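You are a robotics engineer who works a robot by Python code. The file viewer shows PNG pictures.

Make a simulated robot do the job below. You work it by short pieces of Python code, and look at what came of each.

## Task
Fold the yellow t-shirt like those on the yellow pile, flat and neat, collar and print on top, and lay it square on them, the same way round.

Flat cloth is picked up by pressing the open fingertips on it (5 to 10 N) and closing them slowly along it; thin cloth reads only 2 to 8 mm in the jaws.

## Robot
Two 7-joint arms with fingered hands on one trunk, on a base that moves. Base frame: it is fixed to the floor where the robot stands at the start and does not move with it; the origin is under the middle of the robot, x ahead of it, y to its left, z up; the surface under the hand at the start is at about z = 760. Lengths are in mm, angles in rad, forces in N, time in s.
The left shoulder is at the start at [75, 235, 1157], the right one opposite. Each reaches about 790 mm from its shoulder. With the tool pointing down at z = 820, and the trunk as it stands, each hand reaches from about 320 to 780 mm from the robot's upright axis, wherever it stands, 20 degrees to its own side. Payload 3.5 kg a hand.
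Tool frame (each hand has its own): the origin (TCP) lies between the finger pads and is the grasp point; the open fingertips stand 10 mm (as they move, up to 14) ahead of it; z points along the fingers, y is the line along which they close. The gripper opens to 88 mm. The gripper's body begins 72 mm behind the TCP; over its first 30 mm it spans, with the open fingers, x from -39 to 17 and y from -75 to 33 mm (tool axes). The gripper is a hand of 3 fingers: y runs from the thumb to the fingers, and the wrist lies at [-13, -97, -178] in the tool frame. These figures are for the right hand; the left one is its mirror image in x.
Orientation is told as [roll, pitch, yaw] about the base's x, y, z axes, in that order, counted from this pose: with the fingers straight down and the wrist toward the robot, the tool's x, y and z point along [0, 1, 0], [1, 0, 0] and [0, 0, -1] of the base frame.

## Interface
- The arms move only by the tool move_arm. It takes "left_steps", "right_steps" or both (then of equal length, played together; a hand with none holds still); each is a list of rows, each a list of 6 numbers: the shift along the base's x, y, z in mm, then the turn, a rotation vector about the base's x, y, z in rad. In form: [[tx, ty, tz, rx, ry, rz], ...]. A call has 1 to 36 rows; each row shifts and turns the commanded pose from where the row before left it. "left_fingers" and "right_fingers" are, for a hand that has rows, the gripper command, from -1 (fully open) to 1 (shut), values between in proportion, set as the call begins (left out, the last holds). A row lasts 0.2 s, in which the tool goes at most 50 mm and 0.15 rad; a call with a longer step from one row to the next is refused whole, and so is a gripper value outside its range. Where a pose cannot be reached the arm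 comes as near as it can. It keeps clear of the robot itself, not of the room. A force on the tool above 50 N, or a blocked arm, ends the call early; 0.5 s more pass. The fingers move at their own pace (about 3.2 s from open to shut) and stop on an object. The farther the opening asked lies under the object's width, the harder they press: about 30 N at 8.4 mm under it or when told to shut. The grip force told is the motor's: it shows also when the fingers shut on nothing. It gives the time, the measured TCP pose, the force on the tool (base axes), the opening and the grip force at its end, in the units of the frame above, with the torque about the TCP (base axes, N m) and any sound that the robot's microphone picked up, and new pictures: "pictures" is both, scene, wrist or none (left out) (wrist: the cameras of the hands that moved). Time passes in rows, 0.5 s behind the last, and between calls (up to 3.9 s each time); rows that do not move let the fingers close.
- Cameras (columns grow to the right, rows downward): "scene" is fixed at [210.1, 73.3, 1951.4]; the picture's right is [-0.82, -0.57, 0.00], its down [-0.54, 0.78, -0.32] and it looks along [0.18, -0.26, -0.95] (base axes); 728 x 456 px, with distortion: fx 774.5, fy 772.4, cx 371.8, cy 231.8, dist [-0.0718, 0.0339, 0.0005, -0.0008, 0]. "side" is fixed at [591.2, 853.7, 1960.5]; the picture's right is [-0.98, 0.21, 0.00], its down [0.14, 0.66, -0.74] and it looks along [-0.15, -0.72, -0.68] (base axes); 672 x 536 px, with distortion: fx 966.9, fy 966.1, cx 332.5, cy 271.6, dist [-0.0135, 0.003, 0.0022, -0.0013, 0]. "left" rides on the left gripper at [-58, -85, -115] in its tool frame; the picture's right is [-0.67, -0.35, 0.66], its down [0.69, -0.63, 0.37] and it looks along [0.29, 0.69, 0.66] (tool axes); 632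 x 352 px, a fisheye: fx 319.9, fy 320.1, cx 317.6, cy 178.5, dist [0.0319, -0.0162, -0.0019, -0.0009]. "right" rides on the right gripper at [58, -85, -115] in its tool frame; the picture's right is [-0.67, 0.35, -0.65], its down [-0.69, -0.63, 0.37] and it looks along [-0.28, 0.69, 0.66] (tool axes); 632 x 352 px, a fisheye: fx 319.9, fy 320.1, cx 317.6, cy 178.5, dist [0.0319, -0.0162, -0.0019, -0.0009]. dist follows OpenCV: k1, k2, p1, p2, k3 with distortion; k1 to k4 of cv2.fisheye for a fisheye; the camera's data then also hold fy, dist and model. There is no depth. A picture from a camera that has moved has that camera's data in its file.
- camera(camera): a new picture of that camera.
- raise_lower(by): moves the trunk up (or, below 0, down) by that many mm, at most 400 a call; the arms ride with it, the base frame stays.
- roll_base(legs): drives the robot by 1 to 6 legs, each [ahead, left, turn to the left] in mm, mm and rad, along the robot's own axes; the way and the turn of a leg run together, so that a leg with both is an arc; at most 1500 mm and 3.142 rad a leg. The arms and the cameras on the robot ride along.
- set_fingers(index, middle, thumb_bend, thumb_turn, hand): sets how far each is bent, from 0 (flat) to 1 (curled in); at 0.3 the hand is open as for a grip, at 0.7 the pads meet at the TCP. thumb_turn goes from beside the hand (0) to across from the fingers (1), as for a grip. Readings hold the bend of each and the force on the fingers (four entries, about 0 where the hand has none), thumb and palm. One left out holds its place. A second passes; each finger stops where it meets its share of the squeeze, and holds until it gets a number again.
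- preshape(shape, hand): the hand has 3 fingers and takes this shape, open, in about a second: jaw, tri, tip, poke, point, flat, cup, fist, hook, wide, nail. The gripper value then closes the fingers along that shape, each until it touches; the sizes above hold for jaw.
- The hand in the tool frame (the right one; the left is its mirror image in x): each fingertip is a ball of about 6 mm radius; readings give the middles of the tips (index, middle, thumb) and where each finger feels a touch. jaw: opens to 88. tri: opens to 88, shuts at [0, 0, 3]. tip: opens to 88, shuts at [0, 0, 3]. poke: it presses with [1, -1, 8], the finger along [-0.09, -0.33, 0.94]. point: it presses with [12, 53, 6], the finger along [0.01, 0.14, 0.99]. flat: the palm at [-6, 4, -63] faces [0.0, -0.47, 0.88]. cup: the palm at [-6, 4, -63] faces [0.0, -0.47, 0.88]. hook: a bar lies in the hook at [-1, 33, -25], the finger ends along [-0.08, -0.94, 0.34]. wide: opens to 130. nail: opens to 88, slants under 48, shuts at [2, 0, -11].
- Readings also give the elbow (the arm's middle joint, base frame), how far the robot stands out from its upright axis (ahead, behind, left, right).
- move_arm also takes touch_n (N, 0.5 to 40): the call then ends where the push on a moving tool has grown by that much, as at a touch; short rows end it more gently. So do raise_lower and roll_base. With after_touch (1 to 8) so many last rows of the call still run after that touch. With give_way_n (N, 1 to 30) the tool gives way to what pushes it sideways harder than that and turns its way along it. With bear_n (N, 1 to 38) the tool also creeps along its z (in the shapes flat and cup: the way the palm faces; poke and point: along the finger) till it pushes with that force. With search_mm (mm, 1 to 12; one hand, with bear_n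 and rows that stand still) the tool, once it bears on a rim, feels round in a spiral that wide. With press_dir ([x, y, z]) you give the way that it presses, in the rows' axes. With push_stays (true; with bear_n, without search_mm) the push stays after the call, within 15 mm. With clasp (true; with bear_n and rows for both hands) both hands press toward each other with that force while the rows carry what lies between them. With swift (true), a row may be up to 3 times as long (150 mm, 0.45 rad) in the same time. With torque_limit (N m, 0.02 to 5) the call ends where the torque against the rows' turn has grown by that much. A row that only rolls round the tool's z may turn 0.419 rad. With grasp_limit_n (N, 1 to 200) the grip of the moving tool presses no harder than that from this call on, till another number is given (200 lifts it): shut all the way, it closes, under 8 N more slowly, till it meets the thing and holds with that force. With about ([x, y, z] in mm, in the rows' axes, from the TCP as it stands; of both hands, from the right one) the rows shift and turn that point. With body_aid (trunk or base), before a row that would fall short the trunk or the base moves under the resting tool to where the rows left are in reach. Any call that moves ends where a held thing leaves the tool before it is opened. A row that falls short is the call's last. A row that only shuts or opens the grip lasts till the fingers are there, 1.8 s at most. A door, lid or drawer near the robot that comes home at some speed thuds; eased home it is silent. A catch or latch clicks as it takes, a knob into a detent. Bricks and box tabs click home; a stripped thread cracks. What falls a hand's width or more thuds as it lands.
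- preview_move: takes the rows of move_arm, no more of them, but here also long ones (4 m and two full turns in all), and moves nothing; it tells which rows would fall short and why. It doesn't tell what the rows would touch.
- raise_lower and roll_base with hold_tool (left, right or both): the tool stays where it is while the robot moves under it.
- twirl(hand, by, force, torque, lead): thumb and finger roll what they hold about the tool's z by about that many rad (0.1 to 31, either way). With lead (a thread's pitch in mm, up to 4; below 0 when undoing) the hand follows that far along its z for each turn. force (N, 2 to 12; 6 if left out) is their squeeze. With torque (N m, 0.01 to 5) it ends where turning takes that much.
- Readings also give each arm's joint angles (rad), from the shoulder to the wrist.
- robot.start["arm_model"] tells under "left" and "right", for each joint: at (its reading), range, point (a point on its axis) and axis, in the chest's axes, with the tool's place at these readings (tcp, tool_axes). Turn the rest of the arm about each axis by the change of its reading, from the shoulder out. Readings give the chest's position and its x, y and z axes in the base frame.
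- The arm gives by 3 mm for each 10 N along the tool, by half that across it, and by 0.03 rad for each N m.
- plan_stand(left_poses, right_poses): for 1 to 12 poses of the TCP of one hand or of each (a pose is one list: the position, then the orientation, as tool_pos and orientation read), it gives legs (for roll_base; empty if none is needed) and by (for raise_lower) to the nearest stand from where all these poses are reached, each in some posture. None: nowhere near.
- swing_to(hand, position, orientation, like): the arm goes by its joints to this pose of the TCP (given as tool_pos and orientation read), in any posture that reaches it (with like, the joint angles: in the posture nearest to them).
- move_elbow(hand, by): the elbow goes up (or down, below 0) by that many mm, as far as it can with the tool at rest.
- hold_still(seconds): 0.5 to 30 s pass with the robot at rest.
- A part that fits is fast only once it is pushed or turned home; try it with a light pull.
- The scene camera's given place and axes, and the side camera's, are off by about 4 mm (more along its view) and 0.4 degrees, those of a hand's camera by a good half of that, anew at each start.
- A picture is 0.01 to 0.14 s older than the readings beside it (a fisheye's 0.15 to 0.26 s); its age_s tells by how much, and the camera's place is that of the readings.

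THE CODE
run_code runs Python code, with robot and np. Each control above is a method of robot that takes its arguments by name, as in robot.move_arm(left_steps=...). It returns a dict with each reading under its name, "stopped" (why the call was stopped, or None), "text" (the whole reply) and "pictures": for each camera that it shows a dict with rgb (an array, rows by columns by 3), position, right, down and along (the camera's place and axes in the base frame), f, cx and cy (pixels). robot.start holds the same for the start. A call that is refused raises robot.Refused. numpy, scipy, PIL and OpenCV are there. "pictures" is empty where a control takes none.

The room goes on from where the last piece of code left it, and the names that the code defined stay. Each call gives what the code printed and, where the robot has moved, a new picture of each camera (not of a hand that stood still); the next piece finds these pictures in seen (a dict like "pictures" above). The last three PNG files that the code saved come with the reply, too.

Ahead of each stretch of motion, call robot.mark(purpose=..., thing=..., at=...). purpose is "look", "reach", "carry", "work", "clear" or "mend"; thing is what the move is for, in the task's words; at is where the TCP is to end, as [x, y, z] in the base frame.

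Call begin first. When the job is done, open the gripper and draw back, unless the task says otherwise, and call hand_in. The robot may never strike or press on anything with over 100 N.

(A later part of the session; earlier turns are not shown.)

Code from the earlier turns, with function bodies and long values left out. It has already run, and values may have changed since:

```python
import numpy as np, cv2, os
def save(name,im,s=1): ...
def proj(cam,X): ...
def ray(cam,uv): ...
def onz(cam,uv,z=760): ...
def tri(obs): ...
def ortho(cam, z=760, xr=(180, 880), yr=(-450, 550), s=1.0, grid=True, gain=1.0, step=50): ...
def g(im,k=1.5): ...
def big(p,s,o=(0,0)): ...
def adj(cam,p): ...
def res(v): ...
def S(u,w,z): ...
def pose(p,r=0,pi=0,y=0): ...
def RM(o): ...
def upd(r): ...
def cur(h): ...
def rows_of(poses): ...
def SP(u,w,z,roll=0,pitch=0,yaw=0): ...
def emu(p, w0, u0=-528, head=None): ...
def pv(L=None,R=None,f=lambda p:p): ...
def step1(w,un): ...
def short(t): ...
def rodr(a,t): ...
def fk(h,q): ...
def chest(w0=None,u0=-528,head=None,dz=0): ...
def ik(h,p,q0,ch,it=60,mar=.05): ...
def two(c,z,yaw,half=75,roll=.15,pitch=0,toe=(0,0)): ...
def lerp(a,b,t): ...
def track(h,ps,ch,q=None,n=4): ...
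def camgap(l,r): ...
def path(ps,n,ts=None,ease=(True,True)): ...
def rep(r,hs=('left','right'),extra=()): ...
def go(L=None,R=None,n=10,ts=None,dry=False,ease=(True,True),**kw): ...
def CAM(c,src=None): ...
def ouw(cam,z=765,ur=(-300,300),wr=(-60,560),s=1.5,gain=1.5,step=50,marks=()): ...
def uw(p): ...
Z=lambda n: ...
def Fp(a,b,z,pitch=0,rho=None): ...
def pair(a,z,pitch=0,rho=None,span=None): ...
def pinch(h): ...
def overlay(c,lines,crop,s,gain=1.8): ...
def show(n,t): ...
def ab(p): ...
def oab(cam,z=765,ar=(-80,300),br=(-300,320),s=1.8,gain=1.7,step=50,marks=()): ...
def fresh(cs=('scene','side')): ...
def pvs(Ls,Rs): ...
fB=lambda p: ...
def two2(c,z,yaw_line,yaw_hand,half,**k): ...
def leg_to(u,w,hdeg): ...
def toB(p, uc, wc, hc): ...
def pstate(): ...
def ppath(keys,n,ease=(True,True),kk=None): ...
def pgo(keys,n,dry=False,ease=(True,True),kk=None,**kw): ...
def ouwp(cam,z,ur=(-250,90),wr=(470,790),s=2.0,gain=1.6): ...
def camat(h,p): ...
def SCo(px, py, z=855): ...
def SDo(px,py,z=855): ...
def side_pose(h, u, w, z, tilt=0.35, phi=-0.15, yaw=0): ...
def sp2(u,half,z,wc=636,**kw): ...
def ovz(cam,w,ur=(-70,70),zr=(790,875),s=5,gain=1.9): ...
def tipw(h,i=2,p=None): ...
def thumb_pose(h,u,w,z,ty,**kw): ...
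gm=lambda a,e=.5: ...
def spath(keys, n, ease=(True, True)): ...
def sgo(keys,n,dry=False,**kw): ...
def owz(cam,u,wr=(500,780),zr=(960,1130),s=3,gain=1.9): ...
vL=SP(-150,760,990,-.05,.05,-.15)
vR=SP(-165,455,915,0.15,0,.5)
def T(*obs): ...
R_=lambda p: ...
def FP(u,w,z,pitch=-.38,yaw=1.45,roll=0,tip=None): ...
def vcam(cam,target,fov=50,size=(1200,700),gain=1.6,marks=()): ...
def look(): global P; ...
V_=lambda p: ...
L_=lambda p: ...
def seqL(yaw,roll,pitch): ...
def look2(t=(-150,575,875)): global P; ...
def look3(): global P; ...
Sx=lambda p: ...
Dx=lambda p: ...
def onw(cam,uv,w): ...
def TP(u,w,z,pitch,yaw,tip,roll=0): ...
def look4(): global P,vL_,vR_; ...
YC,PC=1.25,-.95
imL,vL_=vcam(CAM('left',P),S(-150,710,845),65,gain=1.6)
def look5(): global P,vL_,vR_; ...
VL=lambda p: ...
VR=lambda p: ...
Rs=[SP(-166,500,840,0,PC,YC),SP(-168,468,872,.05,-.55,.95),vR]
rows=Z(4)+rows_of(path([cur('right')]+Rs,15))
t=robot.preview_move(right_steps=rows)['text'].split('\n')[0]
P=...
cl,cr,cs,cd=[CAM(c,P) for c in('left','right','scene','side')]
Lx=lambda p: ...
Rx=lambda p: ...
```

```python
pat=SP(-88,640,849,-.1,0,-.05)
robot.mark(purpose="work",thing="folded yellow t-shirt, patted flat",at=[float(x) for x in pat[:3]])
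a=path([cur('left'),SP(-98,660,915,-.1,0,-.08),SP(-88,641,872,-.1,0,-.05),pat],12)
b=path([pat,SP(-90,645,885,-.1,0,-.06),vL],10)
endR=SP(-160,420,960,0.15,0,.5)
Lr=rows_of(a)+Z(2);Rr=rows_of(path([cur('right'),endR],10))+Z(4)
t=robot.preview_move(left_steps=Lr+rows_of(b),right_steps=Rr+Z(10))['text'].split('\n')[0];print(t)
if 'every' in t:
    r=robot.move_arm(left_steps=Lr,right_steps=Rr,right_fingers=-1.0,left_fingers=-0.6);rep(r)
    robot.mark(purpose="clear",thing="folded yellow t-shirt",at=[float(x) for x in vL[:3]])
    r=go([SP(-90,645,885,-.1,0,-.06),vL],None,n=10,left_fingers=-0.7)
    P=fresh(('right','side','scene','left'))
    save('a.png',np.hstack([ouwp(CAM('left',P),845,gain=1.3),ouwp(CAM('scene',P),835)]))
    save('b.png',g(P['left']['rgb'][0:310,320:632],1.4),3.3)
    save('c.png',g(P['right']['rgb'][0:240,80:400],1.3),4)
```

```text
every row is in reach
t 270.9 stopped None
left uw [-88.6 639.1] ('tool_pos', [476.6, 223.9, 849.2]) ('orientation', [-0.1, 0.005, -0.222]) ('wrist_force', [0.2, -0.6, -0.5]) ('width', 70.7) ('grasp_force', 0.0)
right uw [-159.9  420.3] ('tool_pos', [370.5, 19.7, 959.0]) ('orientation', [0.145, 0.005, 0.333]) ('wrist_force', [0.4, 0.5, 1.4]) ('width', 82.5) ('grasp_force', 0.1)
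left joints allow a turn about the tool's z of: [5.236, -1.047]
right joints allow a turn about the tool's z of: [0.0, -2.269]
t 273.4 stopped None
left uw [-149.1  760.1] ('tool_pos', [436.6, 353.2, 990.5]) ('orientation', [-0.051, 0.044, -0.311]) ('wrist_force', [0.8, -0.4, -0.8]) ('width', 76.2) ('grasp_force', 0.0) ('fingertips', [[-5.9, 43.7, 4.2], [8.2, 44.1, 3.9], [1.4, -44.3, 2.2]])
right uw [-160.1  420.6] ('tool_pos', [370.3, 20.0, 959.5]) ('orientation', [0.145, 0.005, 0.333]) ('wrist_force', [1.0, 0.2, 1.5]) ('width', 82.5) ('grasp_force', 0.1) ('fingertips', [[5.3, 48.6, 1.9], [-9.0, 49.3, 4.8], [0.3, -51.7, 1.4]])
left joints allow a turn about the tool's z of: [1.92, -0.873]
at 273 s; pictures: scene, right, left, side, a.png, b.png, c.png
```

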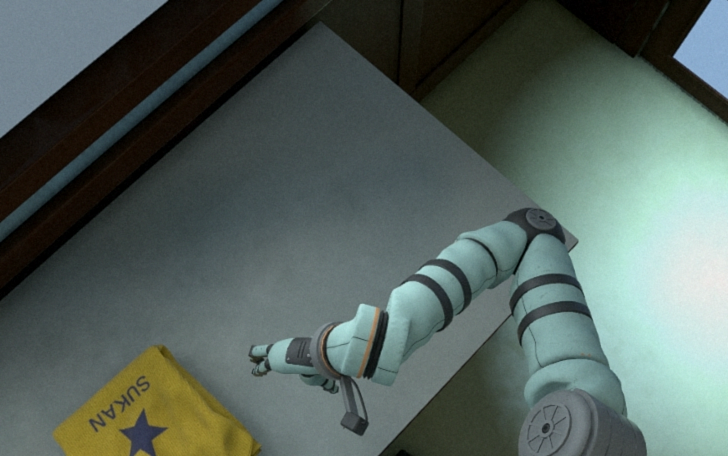

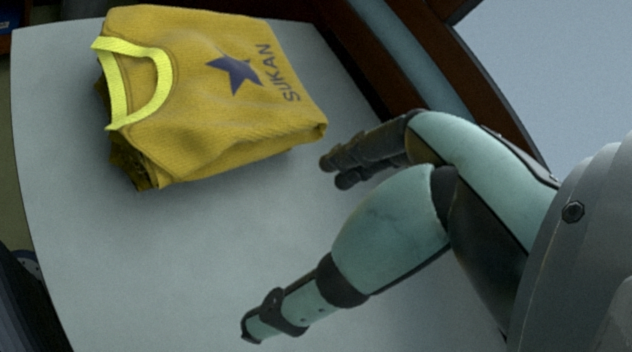

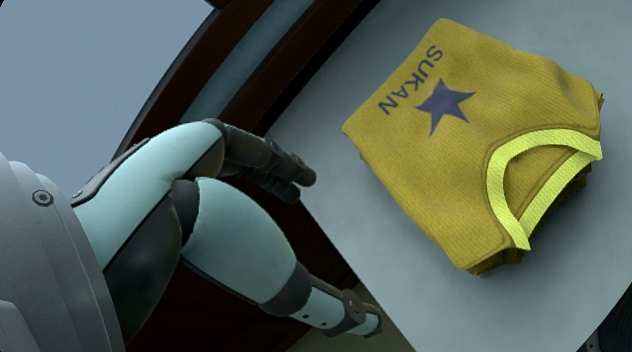

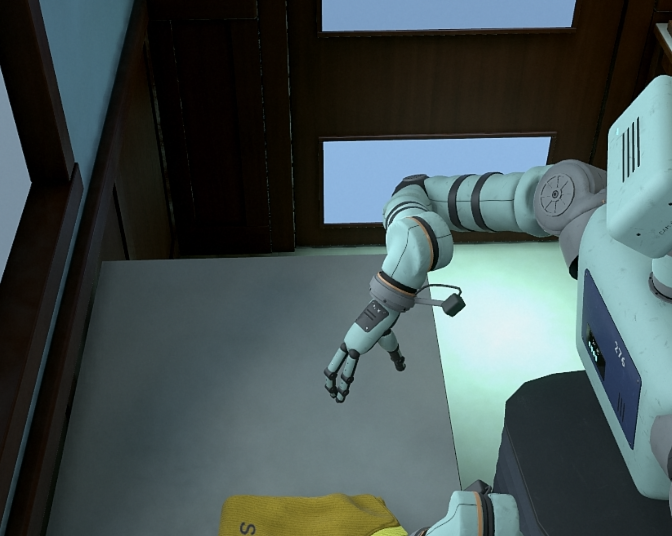

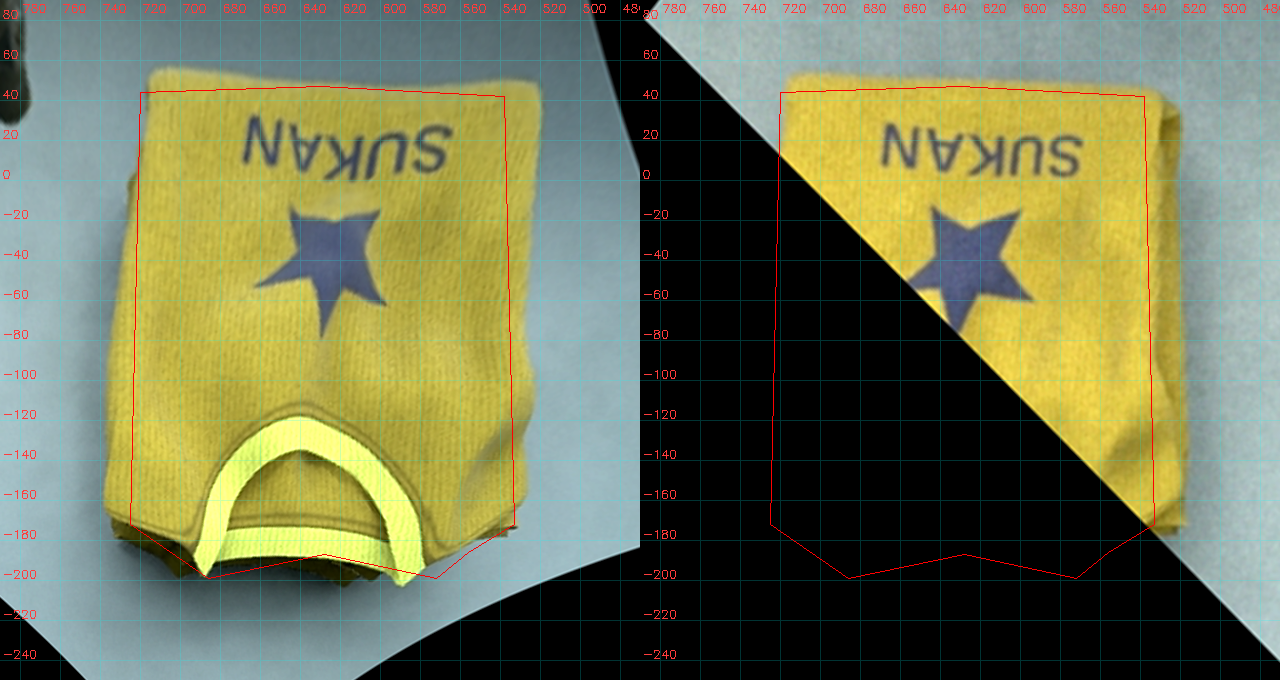

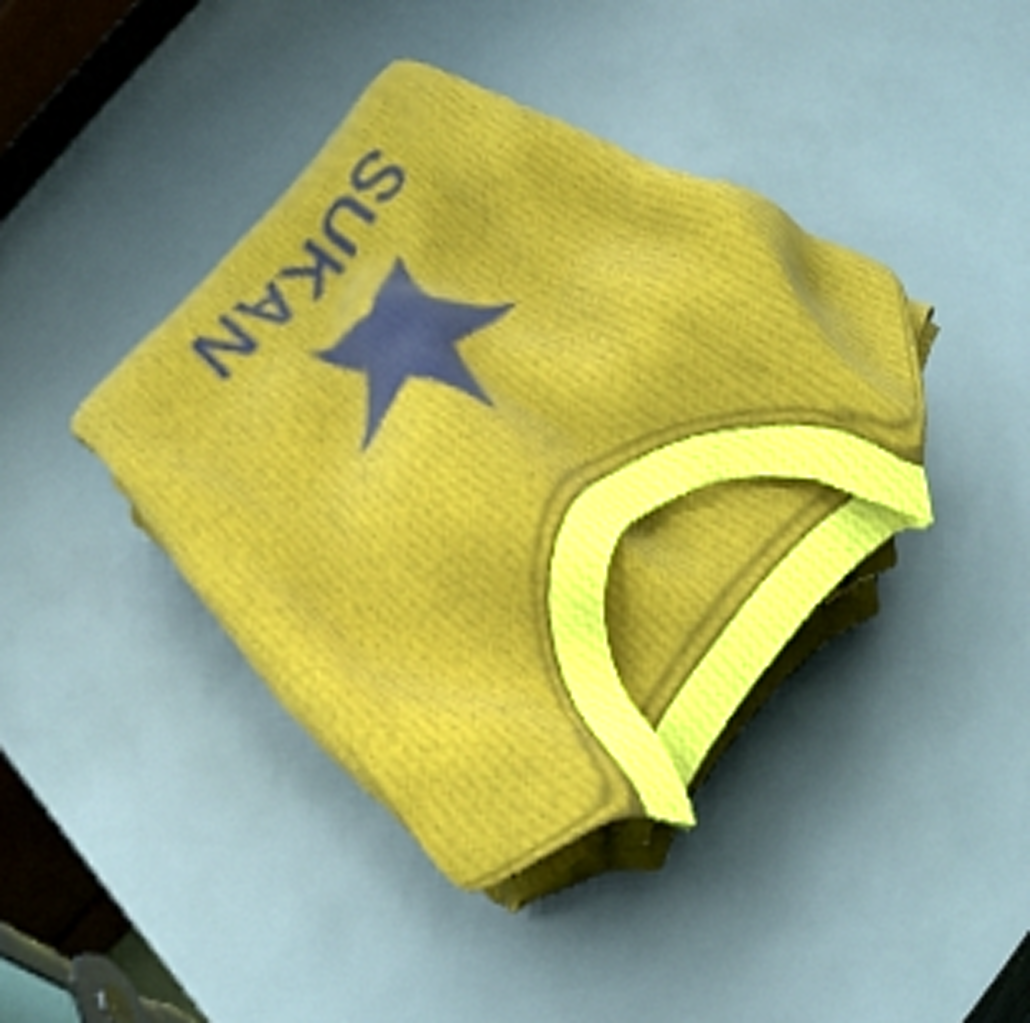

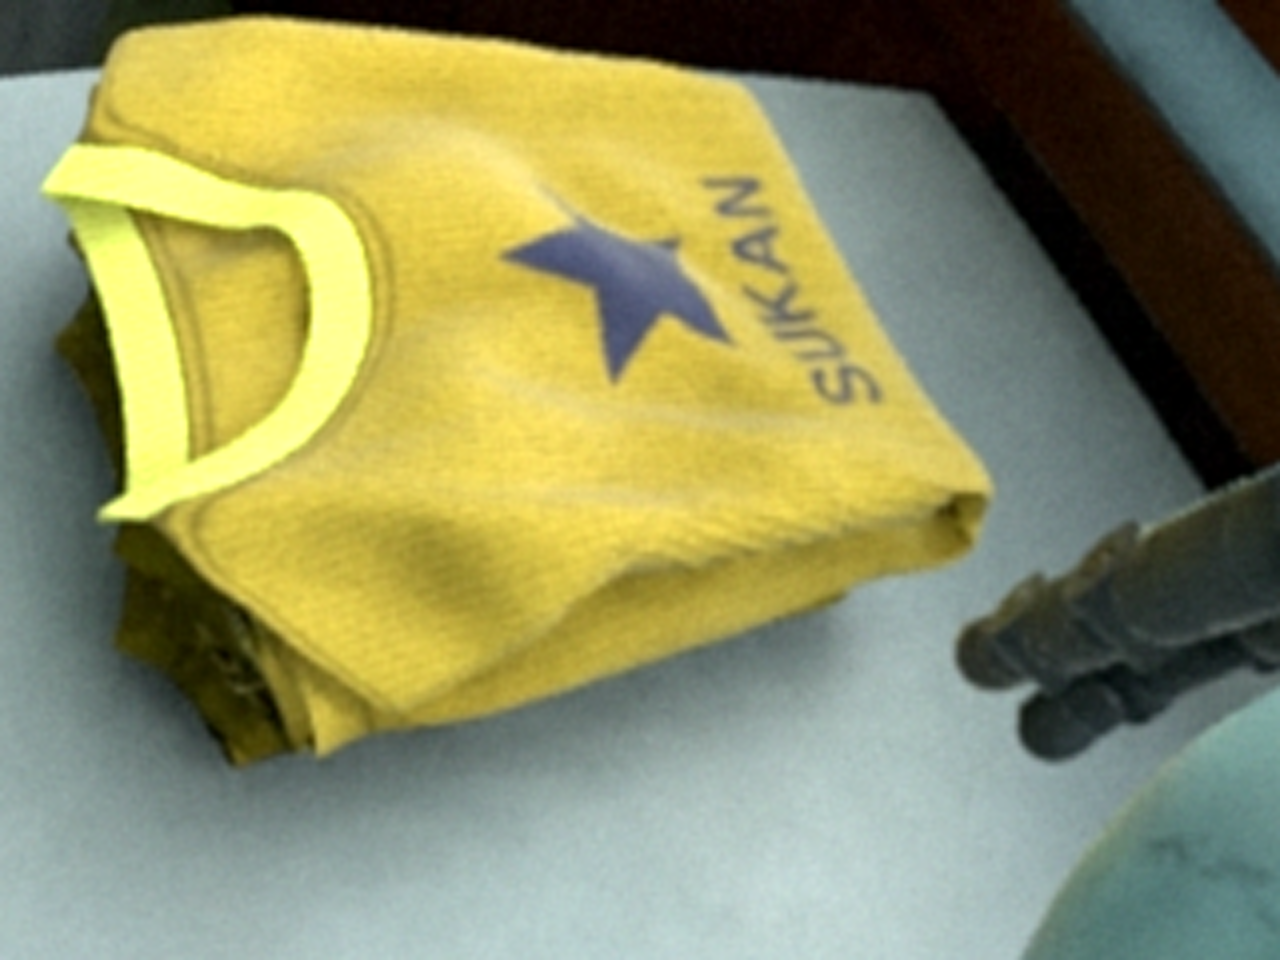

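Request:
hand_in()

```text
Handed in.
```

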